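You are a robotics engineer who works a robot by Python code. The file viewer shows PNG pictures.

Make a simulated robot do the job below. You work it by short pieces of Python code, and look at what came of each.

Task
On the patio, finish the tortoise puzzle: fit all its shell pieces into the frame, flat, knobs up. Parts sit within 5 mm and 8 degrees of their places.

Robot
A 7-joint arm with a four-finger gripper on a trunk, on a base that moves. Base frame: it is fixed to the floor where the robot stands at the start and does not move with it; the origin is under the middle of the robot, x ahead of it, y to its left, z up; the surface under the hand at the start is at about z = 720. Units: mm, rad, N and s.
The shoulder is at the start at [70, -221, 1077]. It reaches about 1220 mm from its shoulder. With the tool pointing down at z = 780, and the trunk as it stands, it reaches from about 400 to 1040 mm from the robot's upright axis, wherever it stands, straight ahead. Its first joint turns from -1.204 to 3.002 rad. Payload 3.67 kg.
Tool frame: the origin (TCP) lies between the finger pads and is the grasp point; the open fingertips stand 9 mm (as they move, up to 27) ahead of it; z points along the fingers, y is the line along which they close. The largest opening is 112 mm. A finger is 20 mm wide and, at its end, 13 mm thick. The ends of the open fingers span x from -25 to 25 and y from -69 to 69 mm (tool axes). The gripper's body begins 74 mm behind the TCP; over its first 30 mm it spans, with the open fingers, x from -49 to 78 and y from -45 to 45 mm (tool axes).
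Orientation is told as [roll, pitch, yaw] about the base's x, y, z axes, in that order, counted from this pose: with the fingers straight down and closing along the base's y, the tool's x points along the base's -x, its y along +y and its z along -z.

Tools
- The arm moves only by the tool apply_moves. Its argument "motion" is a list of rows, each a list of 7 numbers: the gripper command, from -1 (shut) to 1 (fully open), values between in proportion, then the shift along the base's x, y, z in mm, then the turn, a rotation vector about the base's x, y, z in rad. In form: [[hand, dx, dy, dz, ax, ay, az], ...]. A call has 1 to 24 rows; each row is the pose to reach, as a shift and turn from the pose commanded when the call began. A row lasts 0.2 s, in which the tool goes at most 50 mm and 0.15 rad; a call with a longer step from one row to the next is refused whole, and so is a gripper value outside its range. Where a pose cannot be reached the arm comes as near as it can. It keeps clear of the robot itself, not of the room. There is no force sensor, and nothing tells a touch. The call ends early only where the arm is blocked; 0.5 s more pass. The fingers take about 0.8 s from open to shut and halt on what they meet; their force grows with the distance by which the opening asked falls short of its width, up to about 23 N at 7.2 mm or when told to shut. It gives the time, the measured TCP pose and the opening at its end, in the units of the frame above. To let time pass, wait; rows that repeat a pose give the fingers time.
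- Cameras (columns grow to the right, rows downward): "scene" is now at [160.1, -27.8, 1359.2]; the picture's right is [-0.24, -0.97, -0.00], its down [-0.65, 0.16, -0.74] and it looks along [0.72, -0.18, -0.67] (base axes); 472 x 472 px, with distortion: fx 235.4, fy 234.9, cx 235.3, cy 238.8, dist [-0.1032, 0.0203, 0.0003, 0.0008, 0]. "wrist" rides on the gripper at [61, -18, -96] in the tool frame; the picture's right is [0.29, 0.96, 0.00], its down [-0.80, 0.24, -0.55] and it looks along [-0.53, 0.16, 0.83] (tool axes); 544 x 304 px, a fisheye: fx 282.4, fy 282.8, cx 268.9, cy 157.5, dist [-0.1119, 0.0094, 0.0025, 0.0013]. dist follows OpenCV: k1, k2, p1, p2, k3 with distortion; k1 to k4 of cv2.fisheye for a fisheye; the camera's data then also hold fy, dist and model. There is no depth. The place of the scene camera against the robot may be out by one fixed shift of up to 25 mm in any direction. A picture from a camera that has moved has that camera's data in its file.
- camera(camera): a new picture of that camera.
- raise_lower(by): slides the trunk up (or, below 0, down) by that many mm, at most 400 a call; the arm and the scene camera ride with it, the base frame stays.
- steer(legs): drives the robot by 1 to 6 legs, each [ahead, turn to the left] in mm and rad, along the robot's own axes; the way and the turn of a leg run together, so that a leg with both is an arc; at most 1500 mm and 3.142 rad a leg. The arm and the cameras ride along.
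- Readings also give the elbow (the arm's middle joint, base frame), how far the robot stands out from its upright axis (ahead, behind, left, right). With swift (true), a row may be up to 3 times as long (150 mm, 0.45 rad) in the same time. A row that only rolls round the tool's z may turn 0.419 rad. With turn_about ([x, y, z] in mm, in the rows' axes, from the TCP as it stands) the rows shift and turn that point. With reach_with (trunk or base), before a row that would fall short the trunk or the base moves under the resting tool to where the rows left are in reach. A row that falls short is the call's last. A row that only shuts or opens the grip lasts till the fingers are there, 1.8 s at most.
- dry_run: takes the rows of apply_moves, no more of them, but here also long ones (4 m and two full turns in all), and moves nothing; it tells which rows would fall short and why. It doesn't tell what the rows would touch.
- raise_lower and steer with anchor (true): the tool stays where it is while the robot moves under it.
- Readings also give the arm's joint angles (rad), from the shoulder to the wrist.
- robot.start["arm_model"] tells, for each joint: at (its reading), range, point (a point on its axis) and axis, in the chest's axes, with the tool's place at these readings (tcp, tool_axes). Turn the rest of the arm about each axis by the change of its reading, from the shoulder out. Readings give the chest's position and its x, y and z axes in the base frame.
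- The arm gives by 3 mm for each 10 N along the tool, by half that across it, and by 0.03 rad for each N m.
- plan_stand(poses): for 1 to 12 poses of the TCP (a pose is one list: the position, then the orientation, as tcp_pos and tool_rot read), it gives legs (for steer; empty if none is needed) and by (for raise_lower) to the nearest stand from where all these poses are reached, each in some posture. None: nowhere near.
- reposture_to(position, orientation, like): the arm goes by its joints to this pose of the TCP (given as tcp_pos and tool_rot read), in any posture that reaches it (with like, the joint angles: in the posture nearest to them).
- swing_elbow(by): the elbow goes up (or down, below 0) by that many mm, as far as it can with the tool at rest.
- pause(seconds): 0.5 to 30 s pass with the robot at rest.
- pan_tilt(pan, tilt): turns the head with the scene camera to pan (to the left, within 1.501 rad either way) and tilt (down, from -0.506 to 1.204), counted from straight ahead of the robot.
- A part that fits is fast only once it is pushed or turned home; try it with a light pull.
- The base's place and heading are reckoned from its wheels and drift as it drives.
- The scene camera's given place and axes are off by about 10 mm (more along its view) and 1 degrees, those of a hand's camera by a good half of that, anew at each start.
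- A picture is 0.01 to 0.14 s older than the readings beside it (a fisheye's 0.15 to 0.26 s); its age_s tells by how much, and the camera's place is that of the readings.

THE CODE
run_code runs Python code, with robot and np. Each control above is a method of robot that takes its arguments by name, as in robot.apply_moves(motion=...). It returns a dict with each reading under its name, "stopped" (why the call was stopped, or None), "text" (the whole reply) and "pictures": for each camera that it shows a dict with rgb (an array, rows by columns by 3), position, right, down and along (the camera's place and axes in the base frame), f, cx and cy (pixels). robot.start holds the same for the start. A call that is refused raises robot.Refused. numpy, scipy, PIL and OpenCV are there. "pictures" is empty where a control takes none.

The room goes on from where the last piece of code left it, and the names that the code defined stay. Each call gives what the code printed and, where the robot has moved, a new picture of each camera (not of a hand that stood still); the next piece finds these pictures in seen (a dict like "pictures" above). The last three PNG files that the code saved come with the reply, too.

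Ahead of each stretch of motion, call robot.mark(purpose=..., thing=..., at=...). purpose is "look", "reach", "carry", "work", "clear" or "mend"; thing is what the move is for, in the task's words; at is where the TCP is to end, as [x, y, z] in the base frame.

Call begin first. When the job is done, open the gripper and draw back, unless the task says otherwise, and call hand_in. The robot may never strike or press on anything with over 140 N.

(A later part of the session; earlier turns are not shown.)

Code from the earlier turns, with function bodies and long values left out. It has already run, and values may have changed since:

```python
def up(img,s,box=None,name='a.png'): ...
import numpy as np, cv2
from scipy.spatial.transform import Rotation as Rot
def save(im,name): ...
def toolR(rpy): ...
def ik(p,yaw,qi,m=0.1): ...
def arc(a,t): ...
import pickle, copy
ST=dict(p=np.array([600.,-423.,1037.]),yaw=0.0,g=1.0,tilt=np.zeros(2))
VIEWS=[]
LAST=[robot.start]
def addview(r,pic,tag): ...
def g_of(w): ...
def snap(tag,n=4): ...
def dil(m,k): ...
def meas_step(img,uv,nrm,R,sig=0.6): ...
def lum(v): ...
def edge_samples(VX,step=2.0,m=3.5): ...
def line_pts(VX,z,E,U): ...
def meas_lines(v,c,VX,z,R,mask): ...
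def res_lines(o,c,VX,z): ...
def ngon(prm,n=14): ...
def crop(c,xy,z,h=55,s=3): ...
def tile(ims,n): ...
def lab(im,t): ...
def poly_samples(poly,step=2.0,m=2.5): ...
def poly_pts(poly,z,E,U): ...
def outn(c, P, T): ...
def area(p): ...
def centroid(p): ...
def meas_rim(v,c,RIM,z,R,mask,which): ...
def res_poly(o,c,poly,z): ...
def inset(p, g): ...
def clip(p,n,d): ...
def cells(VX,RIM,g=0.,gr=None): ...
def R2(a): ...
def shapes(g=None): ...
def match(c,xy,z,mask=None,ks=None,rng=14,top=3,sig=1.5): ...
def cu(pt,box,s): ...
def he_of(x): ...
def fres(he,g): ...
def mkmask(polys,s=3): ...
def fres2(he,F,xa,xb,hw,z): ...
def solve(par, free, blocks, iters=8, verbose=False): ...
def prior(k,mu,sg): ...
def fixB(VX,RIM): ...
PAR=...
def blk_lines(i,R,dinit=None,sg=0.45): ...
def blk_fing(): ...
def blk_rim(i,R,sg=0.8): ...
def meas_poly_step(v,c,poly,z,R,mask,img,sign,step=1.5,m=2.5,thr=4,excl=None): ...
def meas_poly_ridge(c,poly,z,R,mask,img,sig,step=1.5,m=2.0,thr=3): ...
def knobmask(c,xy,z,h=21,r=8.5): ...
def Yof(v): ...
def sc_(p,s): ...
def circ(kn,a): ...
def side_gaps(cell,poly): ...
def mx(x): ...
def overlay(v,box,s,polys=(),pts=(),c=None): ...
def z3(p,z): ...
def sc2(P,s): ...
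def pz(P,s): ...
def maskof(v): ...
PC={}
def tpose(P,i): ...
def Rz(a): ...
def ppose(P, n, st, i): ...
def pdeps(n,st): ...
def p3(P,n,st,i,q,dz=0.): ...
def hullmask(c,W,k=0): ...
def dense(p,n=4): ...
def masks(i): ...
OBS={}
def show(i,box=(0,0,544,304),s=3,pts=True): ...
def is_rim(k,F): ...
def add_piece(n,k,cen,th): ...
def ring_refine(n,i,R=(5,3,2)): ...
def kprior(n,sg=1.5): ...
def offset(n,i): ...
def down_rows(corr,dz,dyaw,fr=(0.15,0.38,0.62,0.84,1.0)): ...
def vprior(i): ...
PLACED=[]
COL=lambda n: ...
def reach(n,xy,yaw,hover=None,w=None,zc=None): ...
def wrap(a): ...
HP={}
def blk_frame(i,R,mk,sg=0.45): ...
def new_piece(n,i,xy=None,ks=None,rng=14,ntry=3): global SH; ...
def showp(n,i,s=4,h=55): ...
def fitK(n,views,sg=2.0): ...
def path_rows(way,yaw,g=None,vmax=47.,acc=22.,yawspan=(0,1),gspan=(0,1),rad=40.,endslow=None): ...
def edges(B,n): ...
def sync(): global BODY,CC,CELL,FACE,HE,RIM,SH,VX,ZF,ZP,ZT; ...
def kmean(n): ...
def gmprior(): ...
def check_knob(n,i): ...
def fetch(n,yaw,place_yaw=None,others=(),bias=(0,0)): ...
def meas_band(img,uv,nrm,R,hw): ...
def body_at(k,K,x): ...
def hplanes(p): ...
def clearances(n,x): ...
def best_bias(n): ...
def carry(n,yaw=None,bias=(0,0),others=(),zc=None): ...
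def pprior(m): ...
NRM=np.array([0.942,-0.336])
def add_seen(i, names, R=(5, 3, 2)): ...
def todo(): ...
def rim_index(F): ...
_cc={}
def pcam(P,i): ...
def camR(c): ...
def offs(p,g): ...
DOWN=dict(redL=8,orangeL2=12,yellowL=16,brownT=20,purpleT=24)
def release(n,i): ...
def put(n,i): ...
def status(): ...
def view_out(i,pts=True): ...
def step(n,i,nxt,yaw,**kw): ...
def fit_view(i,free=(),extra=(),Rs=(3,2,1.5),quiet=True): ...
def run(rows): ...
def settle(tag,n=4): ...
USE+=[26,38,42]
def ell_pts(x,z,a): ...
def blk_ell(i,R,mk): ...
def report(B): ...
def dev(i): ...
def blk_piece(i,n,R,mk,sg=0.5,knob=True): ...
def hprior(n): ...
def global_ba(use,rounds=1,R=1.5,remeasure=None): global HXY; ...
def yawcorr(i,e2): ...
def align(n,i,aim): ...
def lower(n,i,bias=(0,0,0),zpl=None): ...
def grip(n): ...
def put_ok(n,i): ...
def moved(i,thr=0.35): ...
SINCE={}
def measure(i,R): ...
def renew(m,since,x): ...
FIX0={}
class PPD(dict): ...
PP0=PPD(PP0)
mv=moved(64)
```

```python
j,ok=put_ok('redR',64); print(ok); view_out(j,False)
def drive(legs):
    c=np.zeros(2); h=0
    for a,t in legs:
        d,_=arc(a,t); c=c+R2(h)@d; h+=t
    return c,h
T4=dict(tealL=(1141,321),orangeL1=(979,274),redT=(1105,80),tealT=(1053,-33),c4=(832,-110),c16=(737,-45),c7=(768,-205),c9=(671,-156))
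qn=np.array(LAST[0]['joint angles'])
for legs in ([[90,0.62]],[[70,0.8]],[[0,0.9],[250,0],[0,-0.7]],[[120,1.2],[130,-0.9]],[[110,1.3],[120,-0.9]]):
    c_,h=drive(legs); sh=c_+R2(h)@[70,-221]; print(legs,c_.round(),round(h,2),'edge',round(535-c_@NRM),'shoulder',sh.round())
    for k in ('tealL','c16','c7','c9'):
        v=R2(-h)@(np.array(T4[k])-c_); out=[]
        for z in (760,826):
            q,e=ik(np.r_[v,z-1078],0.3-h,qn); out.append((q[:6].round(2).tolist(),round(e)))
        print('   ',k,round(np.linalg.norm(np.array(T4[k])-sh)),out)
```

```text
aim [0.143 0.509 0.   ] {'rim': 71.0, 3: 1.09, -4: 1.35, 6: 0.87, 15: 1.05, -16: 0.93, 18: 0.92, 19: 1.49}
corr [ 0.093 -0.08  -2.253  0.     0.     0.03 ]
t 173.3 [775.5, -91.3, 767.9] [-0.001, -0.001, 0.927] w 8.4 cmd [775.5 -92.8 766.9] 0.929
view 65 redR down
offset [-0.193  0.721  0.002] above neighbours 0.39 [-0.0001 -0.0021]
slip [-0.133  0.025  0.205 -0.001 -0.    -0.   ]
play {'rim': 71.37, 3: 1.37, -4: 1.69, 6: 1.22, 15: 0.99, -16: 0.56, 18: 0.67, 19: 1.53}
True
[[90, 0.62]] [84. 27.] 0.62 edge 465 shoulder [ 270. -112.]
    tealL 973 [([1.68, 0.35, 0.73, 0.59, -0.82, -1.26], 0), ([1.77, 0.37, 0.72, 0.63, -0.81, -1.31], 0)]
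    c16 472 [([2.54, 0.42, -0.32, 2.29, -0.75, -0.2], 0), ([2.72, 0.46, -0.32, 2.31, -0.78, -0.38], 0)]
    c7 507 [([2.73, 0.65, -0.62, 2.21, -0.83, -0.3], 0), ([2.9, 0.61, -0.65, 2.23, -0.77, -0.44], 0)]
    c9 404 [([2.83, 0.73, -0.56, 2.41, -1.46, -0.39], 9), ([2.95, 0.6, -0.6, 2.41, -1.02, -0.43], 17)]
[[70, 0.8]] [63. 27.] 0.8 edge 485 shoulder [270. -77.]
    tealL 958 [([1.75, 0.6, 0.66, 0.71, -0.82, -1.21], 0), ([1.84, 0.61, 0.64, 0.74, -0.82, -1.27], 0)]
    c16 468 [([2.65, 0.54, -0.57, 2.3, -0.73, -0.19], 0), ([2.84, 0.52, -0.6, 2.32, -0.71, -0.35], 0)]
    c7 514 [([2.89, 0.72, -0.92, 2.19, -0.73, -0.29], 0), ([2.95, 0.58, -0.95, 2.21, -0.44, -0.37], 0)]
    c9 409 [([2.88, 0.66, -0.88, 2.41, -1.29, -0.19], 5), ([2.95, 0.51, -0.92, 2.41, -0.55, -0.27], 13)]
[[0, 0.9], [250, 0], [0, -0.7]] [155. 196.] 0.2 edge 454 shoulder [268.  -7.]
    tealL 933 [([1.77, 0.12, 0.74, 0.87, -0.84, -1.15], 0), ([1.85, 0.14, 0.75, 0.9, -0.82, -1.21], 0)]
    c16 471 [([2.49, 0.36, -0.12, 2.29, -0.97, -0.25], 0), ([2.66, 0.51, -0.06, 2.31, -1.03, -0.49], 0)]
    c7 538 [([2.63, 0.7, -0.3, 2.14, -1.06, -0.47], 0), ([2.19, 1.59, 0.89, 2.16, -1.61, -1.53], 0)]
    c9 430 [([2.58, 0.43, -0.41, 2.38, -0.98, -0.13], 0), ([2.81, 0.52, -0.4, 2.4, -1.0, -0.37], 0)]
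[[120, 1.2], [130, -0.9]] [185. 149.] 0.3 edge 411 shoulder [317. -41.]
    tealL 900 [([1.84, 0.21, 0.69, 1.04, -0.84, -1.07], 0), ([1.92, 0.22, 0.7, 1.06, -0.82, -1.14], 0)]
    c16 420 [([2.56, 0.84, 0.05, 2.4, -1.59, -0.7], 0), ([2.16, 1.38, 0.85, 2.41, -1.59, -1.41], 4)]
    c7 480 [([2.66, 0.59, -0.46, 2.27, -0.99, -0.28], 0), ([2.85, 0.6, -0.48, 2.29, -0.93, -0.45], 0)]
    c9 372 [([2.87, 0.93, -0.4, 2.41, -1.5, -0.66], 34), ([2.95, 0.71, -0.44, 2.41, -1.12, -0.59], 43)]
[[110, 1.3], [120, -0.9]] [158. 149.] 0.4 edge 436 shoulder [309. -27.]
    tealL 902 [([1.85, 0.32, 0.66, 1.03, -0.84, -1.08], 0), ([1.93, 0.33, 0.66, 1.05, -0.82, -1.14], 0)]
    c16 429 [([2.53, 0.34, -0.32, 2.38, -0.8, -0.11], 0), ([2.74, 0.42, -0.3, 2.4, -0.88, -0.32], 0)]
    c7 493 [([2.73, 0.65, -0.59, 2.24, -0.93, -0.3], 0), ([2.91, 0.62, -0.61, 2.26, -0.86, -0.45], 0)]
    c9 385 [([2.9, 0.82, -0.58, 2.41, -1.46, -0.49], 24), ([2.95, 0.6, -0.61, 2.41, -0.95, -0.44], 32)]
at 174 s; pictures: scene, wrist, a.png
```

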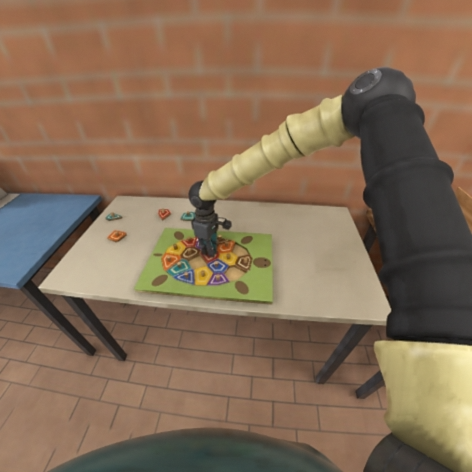

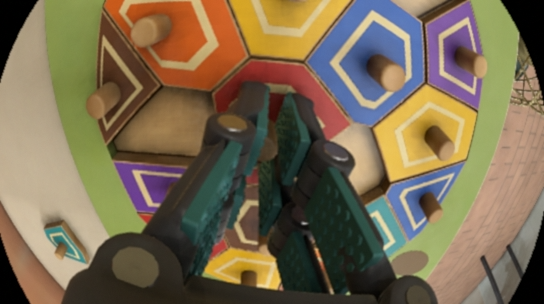

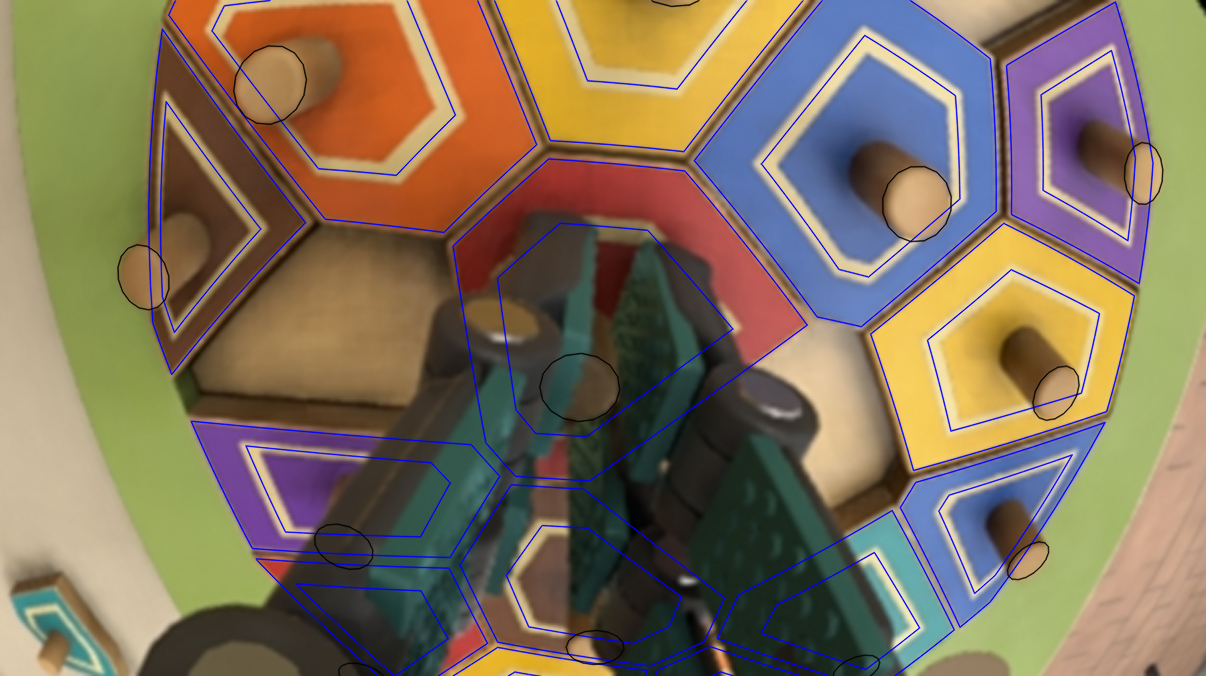

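```python
robot.mark(purpose='carry',thing='red shell piece',at=[float(ST['p'][0]+0.3),float(ST['p'][1]-0.6),767.7])
run([[ST['g'],0.3,-0.6,0.8,0,0,0]]); j2=settle('redR nudged'); VIEWS[j2]['st']=dict(VIEWS[j]['st'])
fit_view(j2,['pp_'+m for m in PLACED],[pprior(m) for m in PLACED]); e=offset('redR',j2); print(e,{k:round(float(s.min()),2) for k,s in clearances('redR',e[0]).items()})
USE.append(j); release('redR',j2)
new_piece('tealL',13,(1141,321),ks=[4],ntry=1); add_seen(4,['tealL']); add_seen(15,['redT']); add_seen(60,['redT','tealT']); add_seen(64,['tealT'])
global_ba(USE,2,remeasure=[4,13,15,60,64,j,j2]); status(); print({m:PAR['pt_'+m].round(2).tolist() for m in todo()})
for m in todo(): print(m,end=' '); best_bias(m)
pickle.dump((PAR,PC,PLACED,USE),open('model_before_drive.pkl','wb'))
robot.mark(purpose='clear',thing='red shell piece',at=[float(ST['p'][0]),float(ST['p'][1]),880.])
run(path_rows([[ST['p'][0],ST['p'][1],880]],0.35,g=g_of(70),acc=14,yawspan=(0.2,1),gspan=(0.3,1)))
S_before=robot.camera(camera='scene')['pictures']['scene']; iv=snap('before drive'); sync()
up(VIEWS[iv]['rgb'],2,None,'a.png')
```

```text
t 174.1 [775.6, -91.3, 767.9] [-0.001, -0.001, 0.927] w 8.4 cmd [775.8 -93.4 767.7] 0.929
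view 66 redR nudged
(array([-0.14848072,  0.68575605,  0.00204149]), np.float64(738.6094503046522), array([ 0.00020396, -0.00197558])) {'rim': 71.31, 3: 1.33, -4: 1.63, 6: 1.2, 15: 1.01, -16: 0.61, 18: 0.71, 19: 1.57}
t 175.5 [775.4, -92.2, 768.2] [-0.001, -0.001, 0.927] w 19.8 cmd [775.8 -93.4 767.7] 0.929
tealL view 13 [(4, 0.67, '90/94', [1130.26, 315.6, -1.83])]
seen tealL in 4 [-0.77  1.53 -0.01] 40 0.5
seen redT in 15 [-0.11  0.35  0.  ] 125 0.16
seen redT in 60 [ 0.39 -0.9  -0.  ] 100 0.13
seen tealT in 60 [ 0.56 -0.23 -0.  ] 148 0.15
seen tealT in 64 [ 0.4  -0.04  0.  ] 93 0.21
z [728.01, 736.81, 728.53, 738.19] 2:[0.77, 0.317, 0.006]; 6:[-0.196, 0.69, 0.011]; 1:[-0.144, -0.108, 0.003]; 5:[0.595, -0.279, -0.001]; 10:[-0.302, 0.745, 0.008]; 11:[0.538, 0.105, -0.013]; 12:[0.141, 1.032, -0.005]; 13:[-0.259, -0.896, -0.003]; 14:[0.05, 0.019, 0.0]; 18:[0.647, -0.178, 0.004]; 8:[1.223, 0.015, 0.002]; 15:[0.68, 0.1, 0.001]; 19:[0.181, 0.012, 0.009]; 3:[0.272, -0.43, 0.004]; 17:[-0.146, 0.847, 0.0]
{'orangeL1': [978.74, 273.78, 0.66], 'tealT': [1053.24, -32.99, -0.73], 'redT': [1104.79, 80.5, 2.89], 'tealL': [1130.84, 316.68, -1.84]}
orangeL1 aim [0.323 0.121 0.   ] {'rim': 61.5, 11: 0.74, 12: 1.84, 13: 0.35, 15: 1.48, 17: 0.35, 18: 1.28}
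tealT aim [0.021 0.007 0.   ] {'rim': 1.22, 8: 1.93, 10: 1.78, 18: 1.44, 19: 1.31}
redT aim [0.854 0.208 0.002] {'rim': 0.85, 6: 0.86, 8: 0.84, 19: 1.27}
tealL aim [0.013 0.101 0.004] {'rim': 1.23, 3: 0.87, 5: 1.61, 6: 0.85, 17: 1.44}
t 177.4 [776.1, -91.3, 879.8] [0.002, -0.002, 0.349] w 70.1 cmd [775.8 -93.4 880. ] 0.35
at 177 s; pictures: scene, wrist, a.png
```

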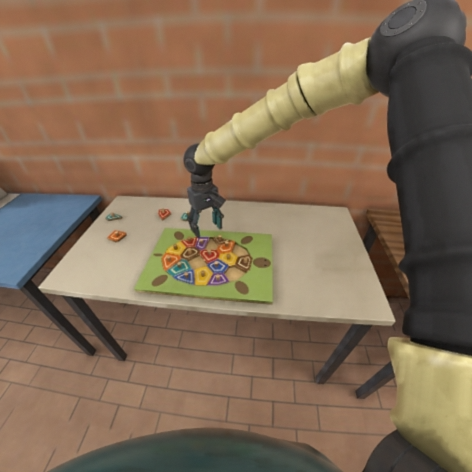

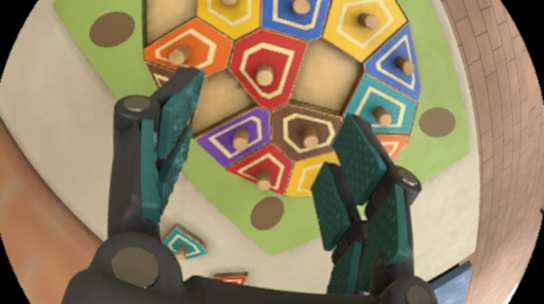

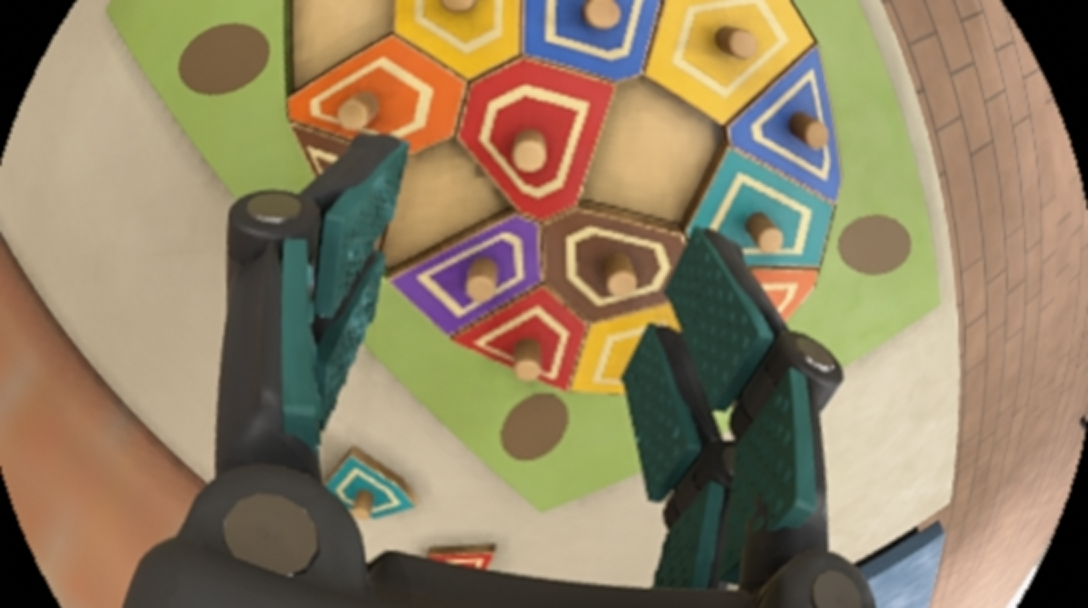

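```python
VIEWS[iv]['st']={**{m:'placed' for m in PLACED},'tealT':'table'}; fit_view(iv,Rs=(4,2.5,1.5)); moved(iv); USE.append(iv); global_ba(USE,1,remeasure=[iv]); status()
robot.mark(purpose='reach',thing='orange shell piece',at=[978.7,273.8,759.])
r=robot.steer(legs=[[0,0.9],[210,0],[0,-0.68]]); LAST[0]=r; print(r['text'])
r=robot.pause(seconds=0.5); LAST[0]=r; print(r['tcp_pos'],r['tool_rot'],r['robot x, y, heading'])
ST['p']=np.array(r['tcp_pos']); ST['yaw']=r['tool_rot'][2]; ST['ok']=False
ib=snap('after drive'); sync(); S_after=robot.camera(camera='scene')['pictures']['scene']
VIEWS[ib]['st']={m:'table' for m in todo()}; save(show(ib,s=2),'a.png')
```

```text
orangeL2 6 [ 0.175  0.008 -0.   ] [0.102 0.1   0.005]
  yellowL 1 [ 0.132 -0.24   0.   ] [0.163 0.127 0.006]
  yellowR1 11 [-0.067  0.165  0.   ] [0.099 0.11  0.005]
  blueR2 12 [-0.19   0.079 -0.   ] [0.102 0.112 0.004]
z [728.03, 736.83, 728.54, 738.2] 2:[0.781, 0.305, 0.006]; 6:[-0.182, 0.687, 0.011]; 1:[-0.133, -0.118, 0.003]; 5:[0.619, -0.283, -0.001]; 10:[-0.312, 0.745, 0.008]; 11:[0.53, 0.109, -0.013]; 12:[0.132, 1.039, -0.005]; 13:[-0.259, -0.895, -0.003]; 14:[0.052, 0.024, 0.0]; 18:[0.641, -0.179, 0.005]; 8:[1.212, 0.007, 0.001]; 15:[0.674, 0.071, 0.001]; 19:[0.182, 0.008, 0.009]; 3:[0.297, -0.41, 0.004]; 17:[-0.07, 0.836, -0.0]
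t: 183.6
tcp_pos: [906.3, 248.4, 881.1]
tool_rot: [0.001, -0.003, 0.575]
gripper_width: 70.1
joint angles: [2.22, 0.351, 0.667, 1.696, -0.92, -0.969, 0.497]
elbow: [681.4, -96.8, 1356.2]
trunk travel left (down, up): [-525.0, 315.0]
robot x, y, heading: [129.3, 165.4, 0.226]
stands out: [843.0, 280.0, 300.0, 472.0]
chest position: [130.1, 163.9, 1078.0]
chest axes: [[0.975, 0.2223, -0.0002], [-0.2223, 0.975, 0.0002], [0.0003, -0.0001, 1.0]]
head pan, tilt: [-0.243, 0.735]
[906.4, 248.6, 881.1] [-0.002, -0.001, 0.575] [129.3, 165.4, 0.228]
at 184 s; pictures: scene, wrist, a.png
```

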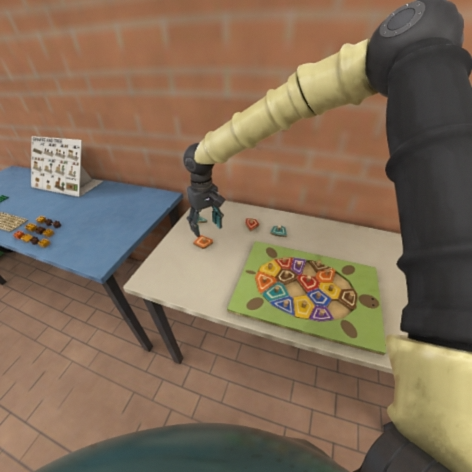

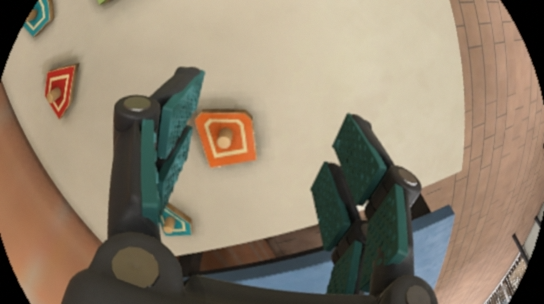

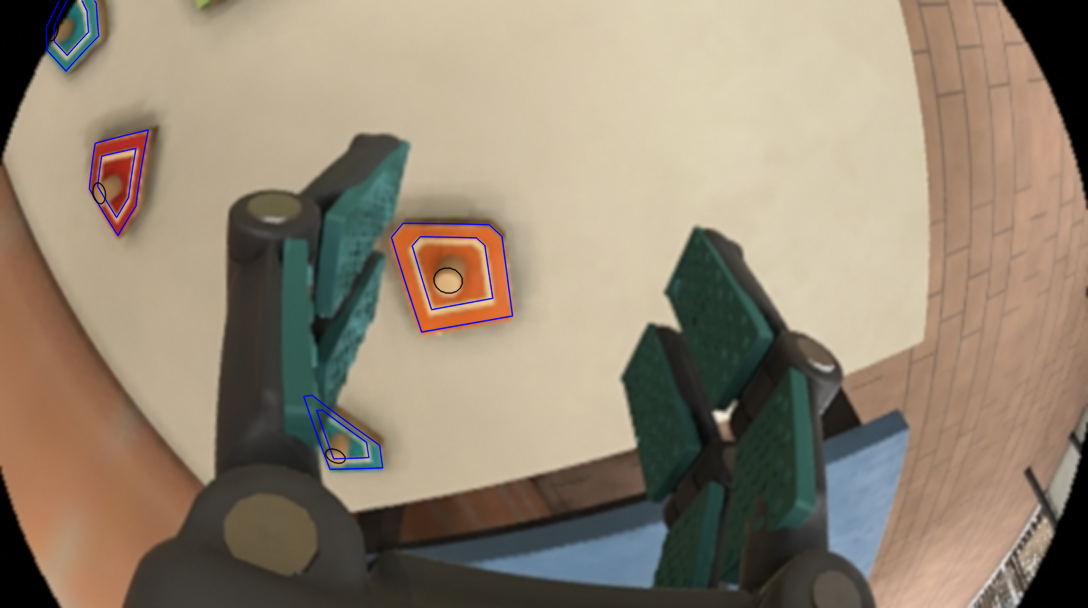

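```python
PIV=np.array([900.,100.]); DR=np.zeros(3)
def to_model(p,rpy):
    p=np.array(p,float); rpy=np.array(rpy,float); p[:2]=R2(DR[2])@(p[:2]-PIV)+PIV+DR[:2]; rpy[2]+=DR[2]; return p,rpy
def rebase(i):
    # fold view i's planar correction into the drift
    global DR
    v=VIEWS[i]; d=PAR['d%d'%i]; before=[(k,tpose(PAR,k)) for k in range(ib,len(VIEWS))]; th=d[5]
    new=v['p'][:2]+d[:2]; DR=np.r_[0,0,DR[2]+th]; DR[:2]=new-to_model(*v['raw'])[0][:2]
    f=lambda p:np.r_[R2(th)@(p[:2]-v0)+new,p[2]]; v0=v['p'][:2].copy()
    ST['p']=f(ST['p']); ST['yaw']+=th
    for k,(p,R) in before:
        w=VIEWS[k]; w['cmd']['p']=f(w['cmd']['p']); w['cmd']['yaw']+=th; w['p'],w['rpy']=to_model(*w['raw']); PAR['d%d'%k][:3]=p-w['p']; PAR['d%d'%k][3:]=Rot.from_matrix(R@toolR(w['rpy']).T).as_rotvec()
    _cc.clear(); sync(); print('drift',DR.round(4))
_addview=addview
def addview(r,pic,tag):
    i=_addview(r,pic,tag); v=VIEWS[i]; v['raw']=(v['p'].copy(),v['rpy'].copy()); v['p'],v['rpy']=to_model(*v['raw']); return i
VIEWS[ib]['raw']=(VIEWS[ib]['p'].copy(),VIEWS[ib]['rpy'].copy())
def run(rows):
    r=None; done=np.zeros(6)
    for i in range(0,len(rows),24):
        ch=[[a[0],*map(float,np.array(a[1:])-done)] for a in rows[i:i+24]]
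        r=robot.apply_moves(motion=[[a[0],*map(float,R2(-DR[2])@a[1:3]),*a[3:]] for a in ch]); LAST[0]=r
        e=np.array(ch[-1][1:]); done+=e
        ST['p']=ST['p']+e[:3]; ST['yaw']+=e[5]; ST['g']=ch[-1][0]
        if r['stopped']: print('STOPPED',r['text']); raise RuntimeError('stopped')
    p,a=to_model(r['tcp_pos'],r['tool_rot']); print('t',r['t'],p.round(1),a.round(3),'w',r['gripper_width'],'cmd',ST['p'].round(1),round(ST['yaw'],3),'q',np.round(r['joint angles'],2))
    return r
for R in (5,3,1.5):
    B=measure(ib,R)+[prior('d%d'%ib,np.zeros(6),np.array([6,6,0.8,0.0015,0.0015,0.01]))]; sd=solve(PAR,['d%d'%ib],B)
report(B); print(PAR['d%d'%ib].round(4),sd); rebase(ib); ST['p'][2]=880.3; print(ST)
for k,v in T4.items():
    d=np.r_[np.array(v)-ST['p'][:2]]; print(k,robot.dry_run(motion=[[0.,float(d[0]),float(d[1]),-54.,0,0,0],[0.,float(d[0]),float(d[1]),-121.,0,0,0]])['text'][:110])
i=fetch('orangeL1',0.55)
```

```text
pts 333 poor: ['tealL.ring:10 -0.5/0.7']
[-1.6126e+00 -1.2903e+00 -2.9160e-01 -1.0000e-03  3.0000e-04  1.3000e-03] {'d68': array([0.20057223, 0.32032931, 0.33799012, 0.00118123, 0.00129824,
       0.00094314])}
drift [-1.4154e+00 -1.2987e+00  1.3000e-03]
{'p': array([904.78736356, 247.30970022, 880.3       ]), 'yaw': np.float64(0.5763272992329229), 'g': 0.25, 'tilt': array([0., 0.]), 'ok': False}
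tealL every row is in reach
orangeL1 every row is in reach
redT every row is in reach
tealT every row is in reach
c4 every row is in reach
c16 every row is in reach
c7 every row is in reach
c9 every row is in reach
7 every row is in reach
t 186.7 [978.6 272.9 758.5] [-0.003  0.     0.55 ] w 30.4 cmd [978.8 273.8 759. ] 0.55 q [ 1.98  0.26  0.65  1.44 -0.94 -0.92  0.44]
knob off [-1.8 -1.3] turn -0.002 inliers 65 / 66
t 187.4 [978.9 272.2 758.9] [-0.003  0.     0.55 ] w 8.9 cmd [978.8 273.8 759. ] 0.55 q [ 1.98  0.26  0.65  1.44 -0.94 -0.92  0.44]
in hand [ 0.194 -0.135 29.965  0.076  0.    -0.   ]
14 every row is in reach
t 190.7 [736.8 -47.  780.8] [ 0.006 -0.004 -0.077] w 8.9 cmd [737.1 -45.  781.2] -0.08 q [ 2.52  0.59  0.05  2.26 -1.24 -0.53  1.16]
view 71 orangeL1 over
pts 1538 poor: ['yellowR2.face:146 0.5/0.3']
z [728.01, 736.81, 728.52, 738.19] 2:[0.777, 0.311, 0.006]; 6:[-0.175, 0.693, 0.011]; 1:[-0.141, -0.113, 0.003]; 5:[0.633, -0.277, -0.001]; 10:[-0.326, 0.749, 0.008]; 11:[0.507, 0.123, -0.012]; 12:[0.119, 1.017, -0.005]; 13:[-0.279, -0.916, -0.003]; 14:[0.041, 0.03, -0.0]; 18:[0.609, -0.145, 0.005]; 8:[1.194, 0.009, 0.001]; 15:[0.666, 0.077, 0.001]; 19:[0.203, 0.012, 0.01]; 3:[0.307, -0.402, 0.004]; 17:[-0.108, 0.843, 0.001]
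in hand [ 0.191  0.081 30.102  0.096 -0.    -0.   ] K [-0.04  0.05]
offset (array([ 0.85532555, -1.43991144,  0.01536139]), np.float64(750.7341431156301), array([-0.00300436, -0.00340948]))
  (71, 'orangeL1', 'face') [(3, 12, -0.03), (4, 6, -0.05), (5, 6, 0.11)]
at 191 s; pictures: scene, wrist, a.png
```

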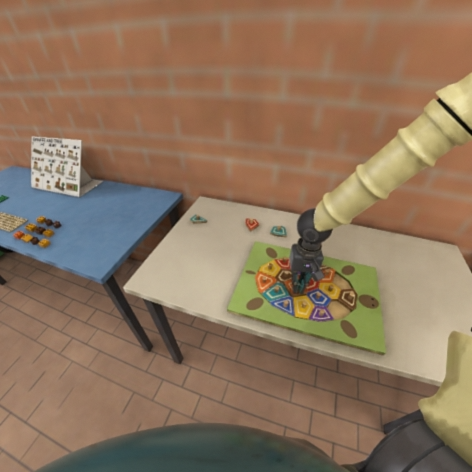

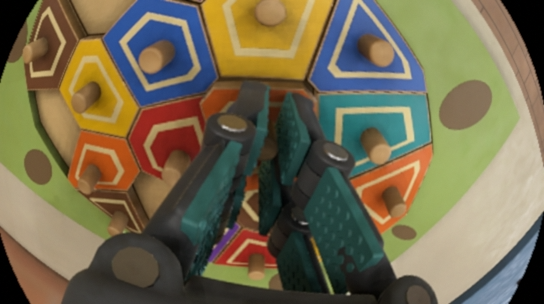

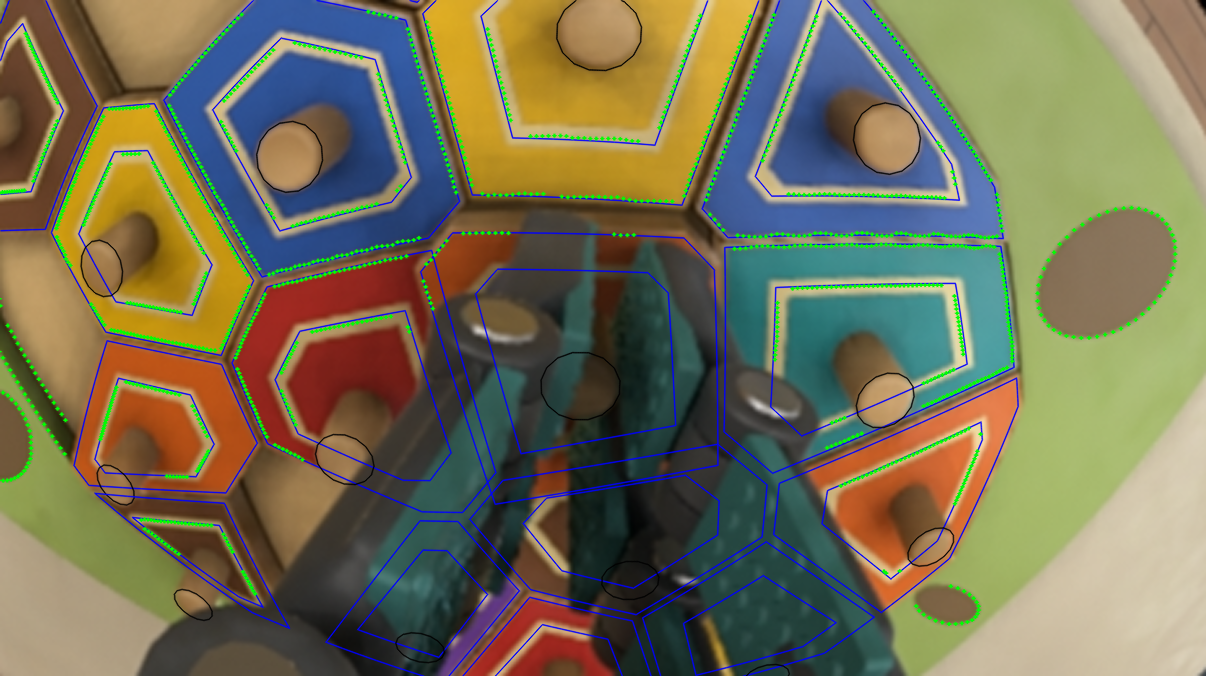

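```python
rebase(71); fit_view(71); moved(71)
P2=copy.deepcopy(PAR); sd=solve(P2,['ph_orangeL1'],[b for b in OBS[71] if b[0].tag[1]=='orangeL1']+[hprior('orangeL1')]); print(P2['ph_orangeL1'].round(3),sd['ph_orangeL1'].round(3))
for i_ in (69,70):
    v=VIEWS[i_]; old=v['st']; v['st']={'orangeL1':'hand'}; B=blk_piece(i_,'orangeL1',2,masks(i_)); P2=copy.deepcopy(PAR)
    if i_==70: solve(P2,['ph_orangeL1'],B+[hprior('orangeL1')]); print(i_,[len(b[0].o['E']) for b in B],P2['ph_orangeL1'].round(3))
    v['st']=old
box=(190,65,330,135)
save(np.vstack([overlay(VIEWS[71],box,8),show(71,box,8,True)]),'a.png')
```

```text
drift [ 0.5079 -1.5857 -0.0023]
  orangeL2 6 [ 0.188 -0.072 -0.003] [0.101 0.1   0.005]
  brownT 5 [ 0.132 -0.091  0.   ] [0.127 0.131 0.005]
[ 0.184  0.08  30.094  0.096 -0.    -0.   ] [0.143 0.107 0.304 0.008 0.003 0.003]
70 [23] [ 3.1200e-01 -1.3600e-01  3.0122e+01  9.7000e-02  0.0000e+00 -1.0000e-03]
at 191 s; pictures: a.png
```

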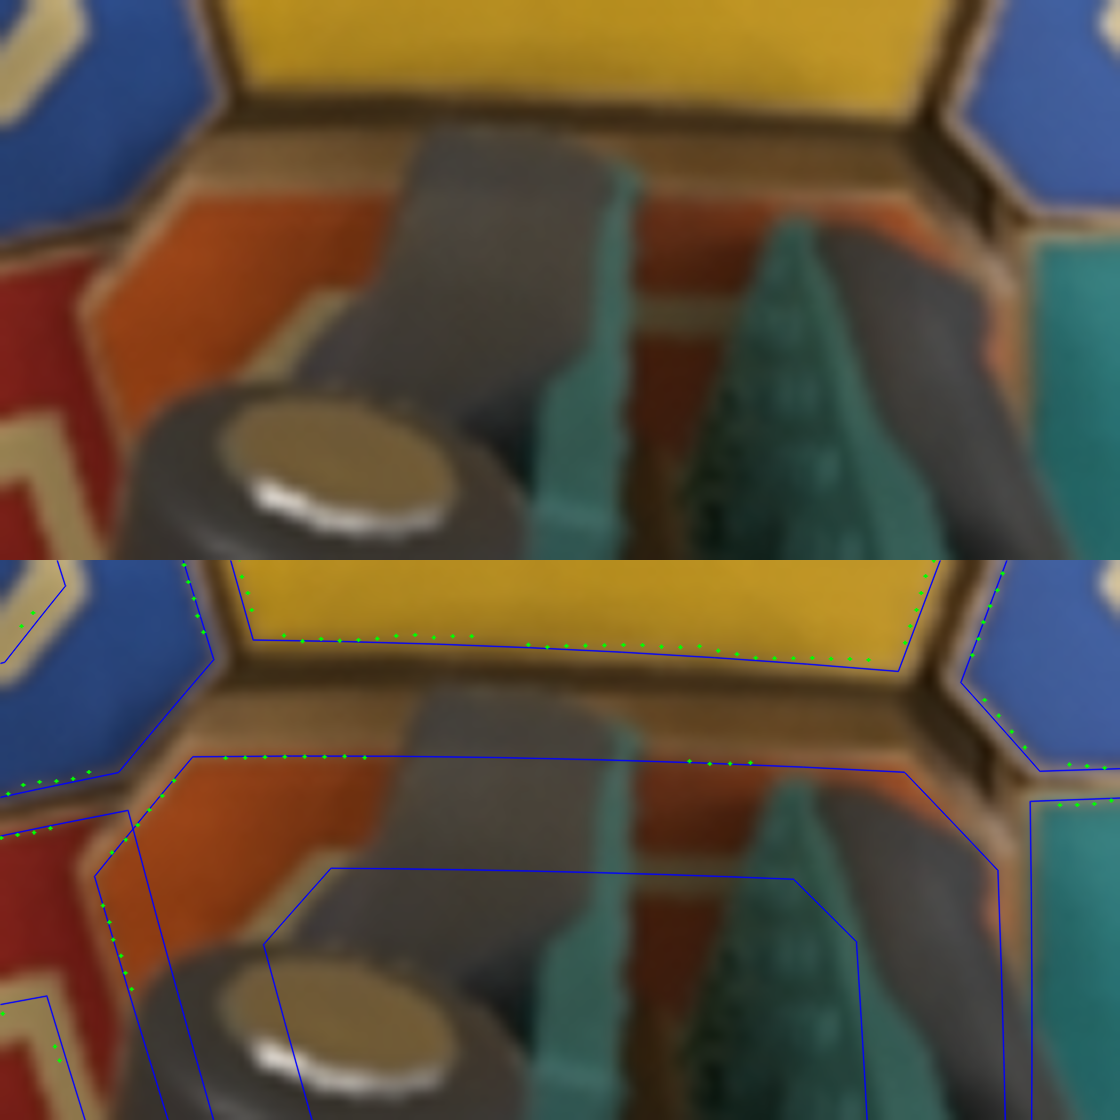

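```python
n='orangeL1'; aim=best_bias(n); j=align(n,71,aim); print(dev(71).round(3),dev(j).round(3))
```

```text
aim [0.286 0.068 0.001] {'rim': 61.53, 11: 0.7, 12: 1.84, 13: 0.33, 15: 1.54, 17: 0.35, 18: 1.22}
t 191.7 [737.8 -44.4 778.2] [ 0.006 -0.001 -0.096] w 8.9 cmd [738.  -43.2 779.7] -0.097 q [ 2.52  0.59  0.05  2.26 -1.24 -0.53  1.18]
view 72 orangeL1 lined
lined up [0.334 0.253 0.001] clear 1.16 play {'rim': 61.47, 11: 0.8, 12: 1.87, 13: 0.19, 15: 1.42, 17: 0.44, 18: 1.35}
[-0.164 -1.838 -0.363  0.003] [-0.115 -1.653 -0.199  0.002]
at 192 s; pictures: scene, wrist
```

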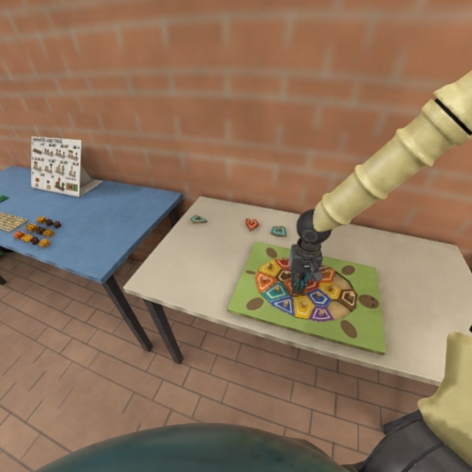

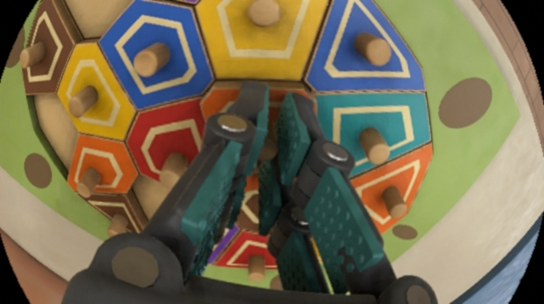

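```python
j=lower(n,72,aim+[0,-0.12,0]); print({k:round(float(s.min()),2) for k,s in clearances(n,offset(n,j)[0]).items()}); report(OBS[j]); mv=moved(j); view_out(j,False)
```

```text
corr [-0.049 -0.305 -0.2    0.     0.     0.   ]
t 193.5 [737.4 -45.8 768.6] [ 0.004 -0.001 -0.096] w 8.9 cmd [737.9 -43.5 766.9] -0.097 q [ 2.49  0.58  0.05  2.25 -1.26 -0.51  1.2 ]
view 73 orangeL1 down
offset [-0.006  0.161  0.   ] above neighbours 0.48 [-0.0032 -0.0019]
slip [-0.066  0.122  0.006  0.005 -0.     0.   ]
{'rim': 61.23, 11: 0.84, 12: 1.69, 13: 0.23, 15: 1.76, 17: 1.09, 18: 1.19}
pts 1495 poor: ['yellowR2.face:140 0.5/0.4']
at 194 s; pictures: scene, wrist, a.png
```

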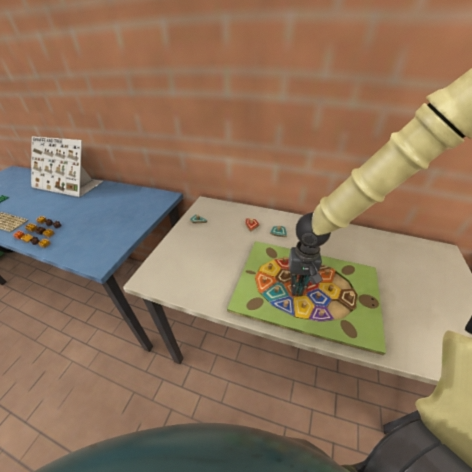

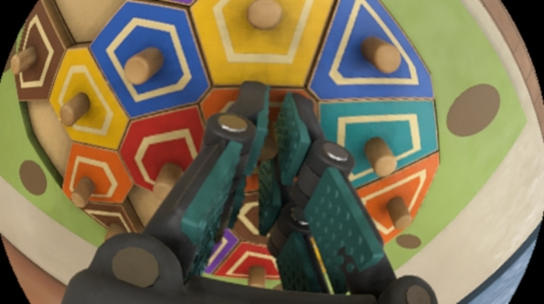

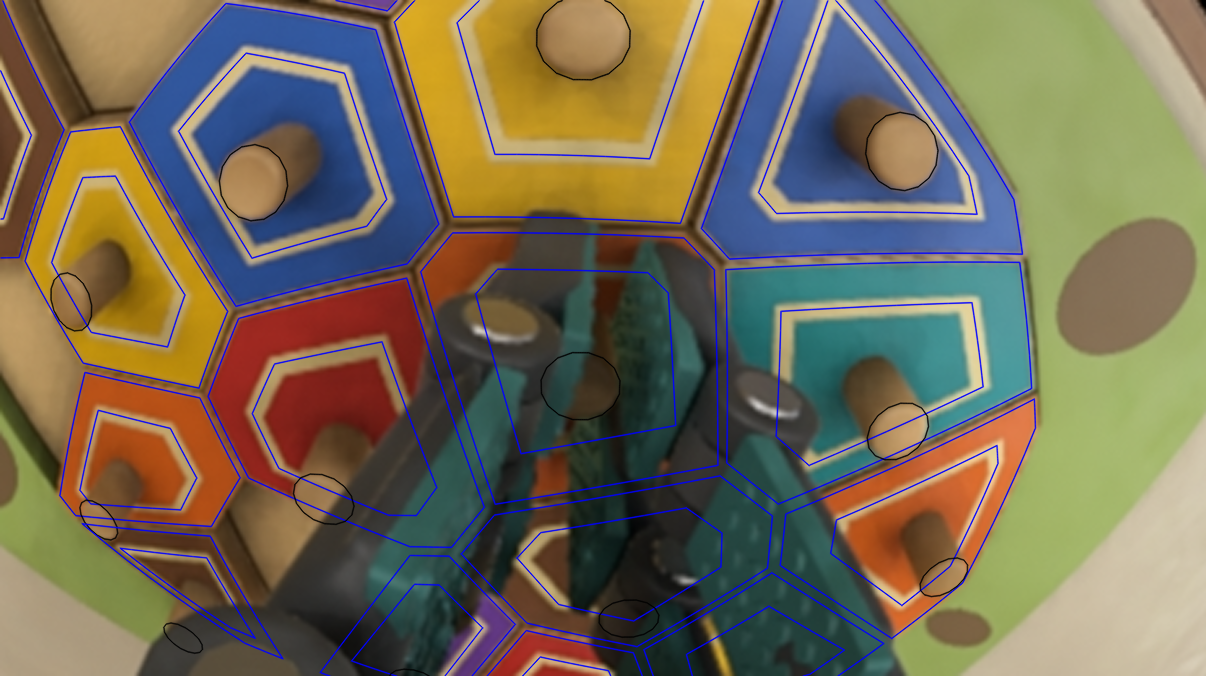

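```python
status(); renew('redR',73,PAR['pp_redR']); renew('orangeL2',57,PAR['pp_orangeL2'])
def knob_clear(n,yaw,w):
    out=[]
    for m in PLACED+['orangeL1']:
        if m==n: continue
        q=R2(-yaw)@(PAR['K_'+m]-PAR['K_'+n]); d=np.hypot(max(abs(q[0])-25,0),max(abs(q[1])-(w/2+17),0))-7; out.append((round(float(d),1),PC[m]['cell']))
    return min(out)
for n_ in ('tealL','redT','tealT'):
    print(n_,'turn',round(-PAR['pt_'+n_][2],2),PAR['K_'+n_].round(1),[(round(float(y),1),knob_clear(n_,y,18)) for y in (np.arange(-1.4,2.3,0.2) if n_=='tealL' else np.arange(-1.2,2.1,0.8))])
up(VIEWS[4]['rgb'],8,(195,65,350,185),'a.png')
```

```text
z [728.01, 736.81, 728.52, 738.19] 2:[0.777, 0.311, 0.006]; 6:[0.063, 0.663, 0.009]; 1:[-0.141, -0.113, 0.003]; 5:[0.778, -0.278, 0.001]; 10:[-0.326, 0.749, 0.008]; 11:[0.174, 0.243, -0.008]; 12:[0.065, 1.18, -0.006]; 13:[-0.307, -0.872, -0.004]; 14:[-0.062, 0.16, 0.001]; 18:[0.444, -0.114, 0.006]; 8:[1.181, 0.107, 0.001]; 15:[0.666, 0.077, 0.001]; 19:[0.263, 0.103, 0.008]; 3:[0.307, -0.402, 0.004]; 17:[0.152, 0.236, 0.005]
tealL turn 1.84 [ 831.2 -110.7] [(-1.4, (3.7, 5)), (-1.2, (2.9, 3)), (-1.0, (-1.8, 3)), (-0.8, (0.0, 3)), (-0.6, (-1.0, 5)), (-0.4, (-5.5, 5)), (-0.2, (-2.8, 5)), (-0.0, (0.7, 5)), (0.2, (2.9, 5)), (0.4, (1.2, 3)), (0.6, (-2.3, 3)), (0.8, (0.9, 5)), (1.0, (-2.6, 5)), (1.2, (-5.8, 5)), (1.4, (-1.2, 5)), (1.6, (2.1, 5)), (1.8, (4.1, 5)), (2.0, (1.6, 3)), (2.2, (-2.3, 3))]
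redT turn -2.89 [ 768.2 -207.3] [(-1.2, (15.1, 6)), (-0.4, (18.0, 19)), (0.4, (16.8, 6)), (1.2, (17.1, 19)), (2.0, (16.5, 6))]
tealT turn 0.73 [ 667.6 -161.1] [(-1.2, (26.0, 18)), (-0.4, (16.9, 10)), (0.4, (26.5, 10)), (1.2, (17.4, 10)), (2.0, (27.0, 18))]
at 194 s; pictures: a.png
```

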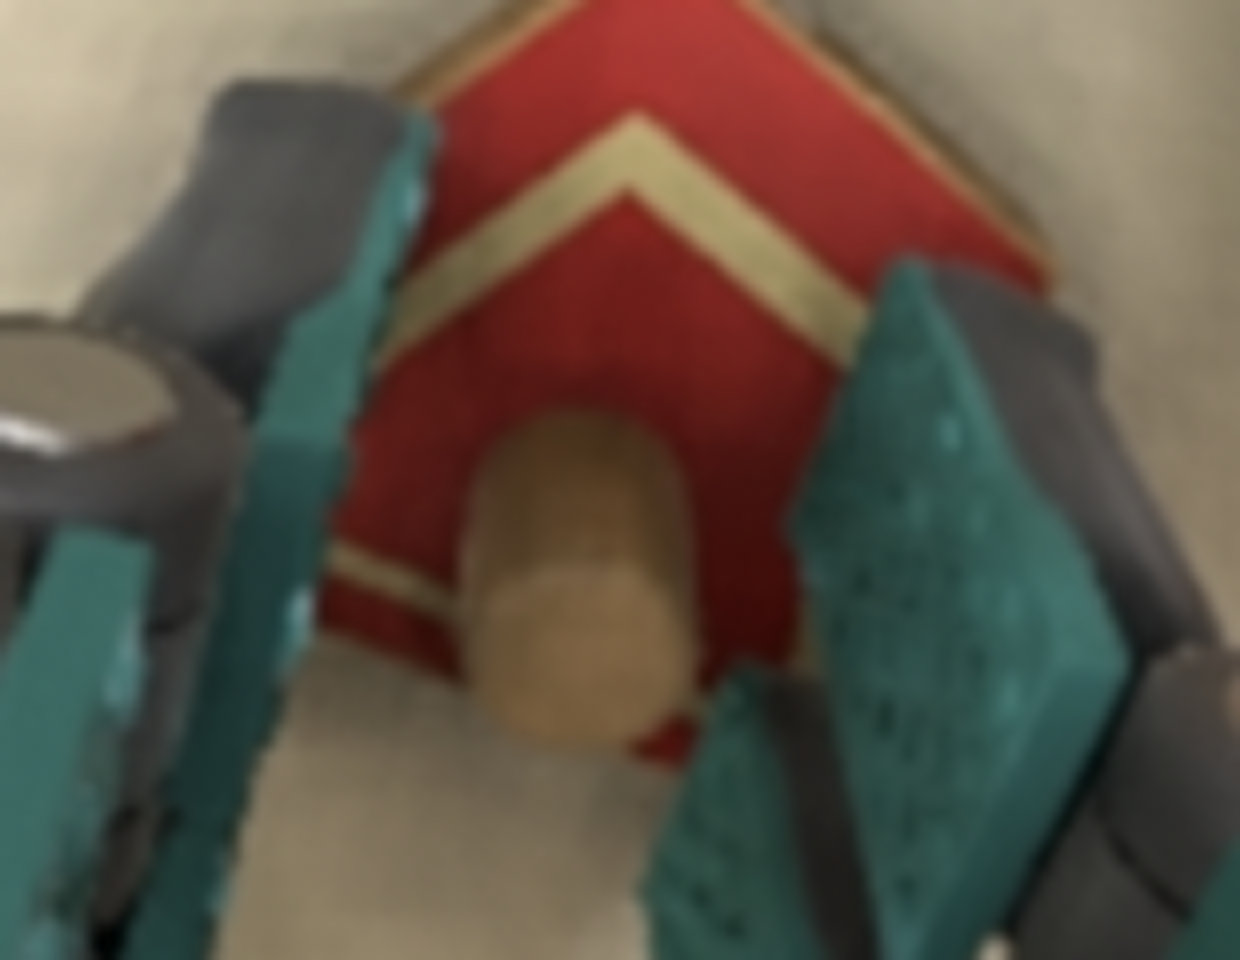

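```python
def release(n,i,w=20):
    e,zz,_=offset(n,i); PAR['pp_'+n]=e.copy(); PP0[n]=e.copy(); PLACED.append(n); DOWN[n]=i
    if i not in USE: USE.append(i)
    robot.mark(purpose='clear',thing=COL(n),at=[float(a) for a in ST['p']])
    run([[g_of(w),0,0,0,0,0,0]])
release('orangeL1',73)
i=fetch('tealL',-0.02)
```

```text
t 194.6 [736.6 -44.1 767.6] [ 0.004 -0.001 -0.097] w 20.0 cmd [737.9 -43.5 766.9] -0.097 q [ 2.49  0.58  0.05  2.25 -1.26 -0.5   1.2 ]
17 every row is in reach
t 198.6 [1129.9  315.7  758.2] [-0.001 -0.003 -0.016] w 30.0 cmd [1130.9  316.7  759. ] -0.02 q [ 1.76  0.07  0.66  0.77 -0.74 -1.16  0.66]
knob off [ 2.7 -2.3] turn 0.018 inliers 56 / 56
CHECK THE KNOB
at 199 s; pictures: scene, wrist, a.png
```

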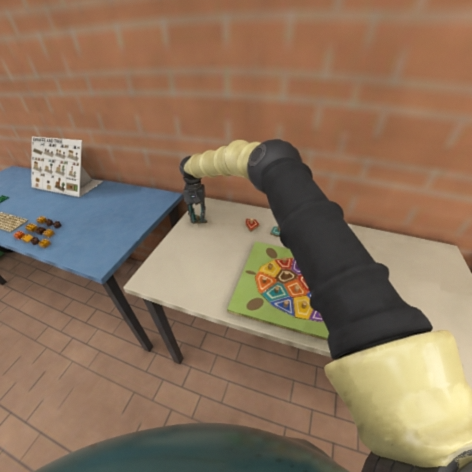

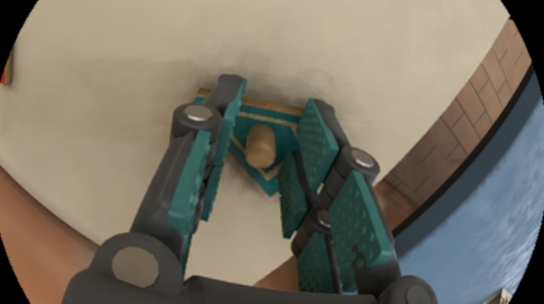

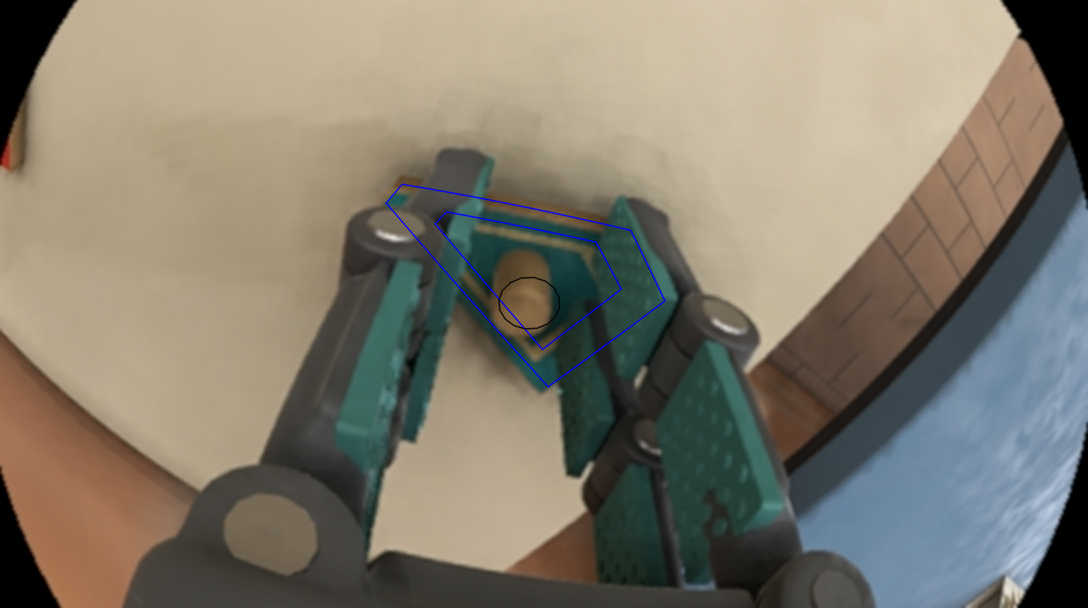

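```python
n='tealL'; robot.mark(purpose='reach',thing=COL(n),at=[float(ST['p'][0]+3.4),float(ST['p'][1]-1.3),759.])
run([[g_of(22),3.4,-1.3,0.3,0,0,0]]); VIEWS[-1]['st'].pop(n,None)
grip(n); i=carry(n); edges(OBS[i],n); print(knob_clear(n,ST['yaw'],18)); view_out(i)
```

```text
t 199.4 [1131.7  313.8  758.2] [ 0.001 -0.001 -0.016] w 21.7 cmd [1134.3  315.4  759.3] -0.02 q [ 1.75  0.07  0.67  0.75 -0.74 -1.17  0.65]
t 200.0 [1131.9  313.7  757.7] [ 0.001 -0.001 -0.016] w 9.1 cmd [1134.3  315.4  759.3] -0.02 q [ 1.75  0.07  0.67  0.75 -0.74 -1.17  0.65]
in hand [ 0.063  0.088 29.945 -1.795 -0.    -0.   ]
17 every row is in reach
t 204.0 [ 829.9 -113.3  780.9] [ 0.002 -0.002  1.794] w 8.7 cmd [ 831.2 -110.6  781.2] 1.799 q [ 2.36  1.06  0.41  2.02 -1.41 -1.03 -0.87]
view 76 tealL over
pts 1081 poor: ['orangeL2.face:111 -0.2/0.7', 'yellowR2.face:104 0.5/0.3']
z [727.99, 736.81, 728.52, 738.17] 2:[0.757, 0.309, 0.006]; 6:[0.172, 0.681, 0.014]; 1:[-0.145, -0.109, 0.003]; 5:[0.834, -0.239, 0.001]; 10:[-0.316, 0.747, 0.008]; 11:[0.513, 0.141, -0.012]; 12:[0.158, 1.011, -0.005]; 13:[-0.27, -0.914, -0.003]; 14:[0.059, 0.047, -0.0]; 18:[0.628, -0.146, 0.005]; 8:[1.248, 0.01, 0.002]; 15:[0.697, 0.088, 0.001]; 19:[0.332, 0.044, 0.009]; 3:[0.381, -0.366, 0.006]; 17:[0.324, 0.138, 0.005]; 16:[0.25, 0.084, 0.004]
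in hand [ 2.1000e-02  1.2700e-01  2.9942e+01 -1.8300e+00 -0.0000e+00  0.0000e+00] K [-0.01  0.05]
offset (array([-0.6406473 , -2.28772284, -0.03512073]), np.float64(750.9385304911937), array([ 0.00167939, -0.00316479]))
  (76, 'tealL', 'face') [(0, 3, -0.01), (1, 10, -0.0), (4, 12, 0.1)]
(4.0, 5)
at 205 s; pictures: scene, wrist, a.png
```

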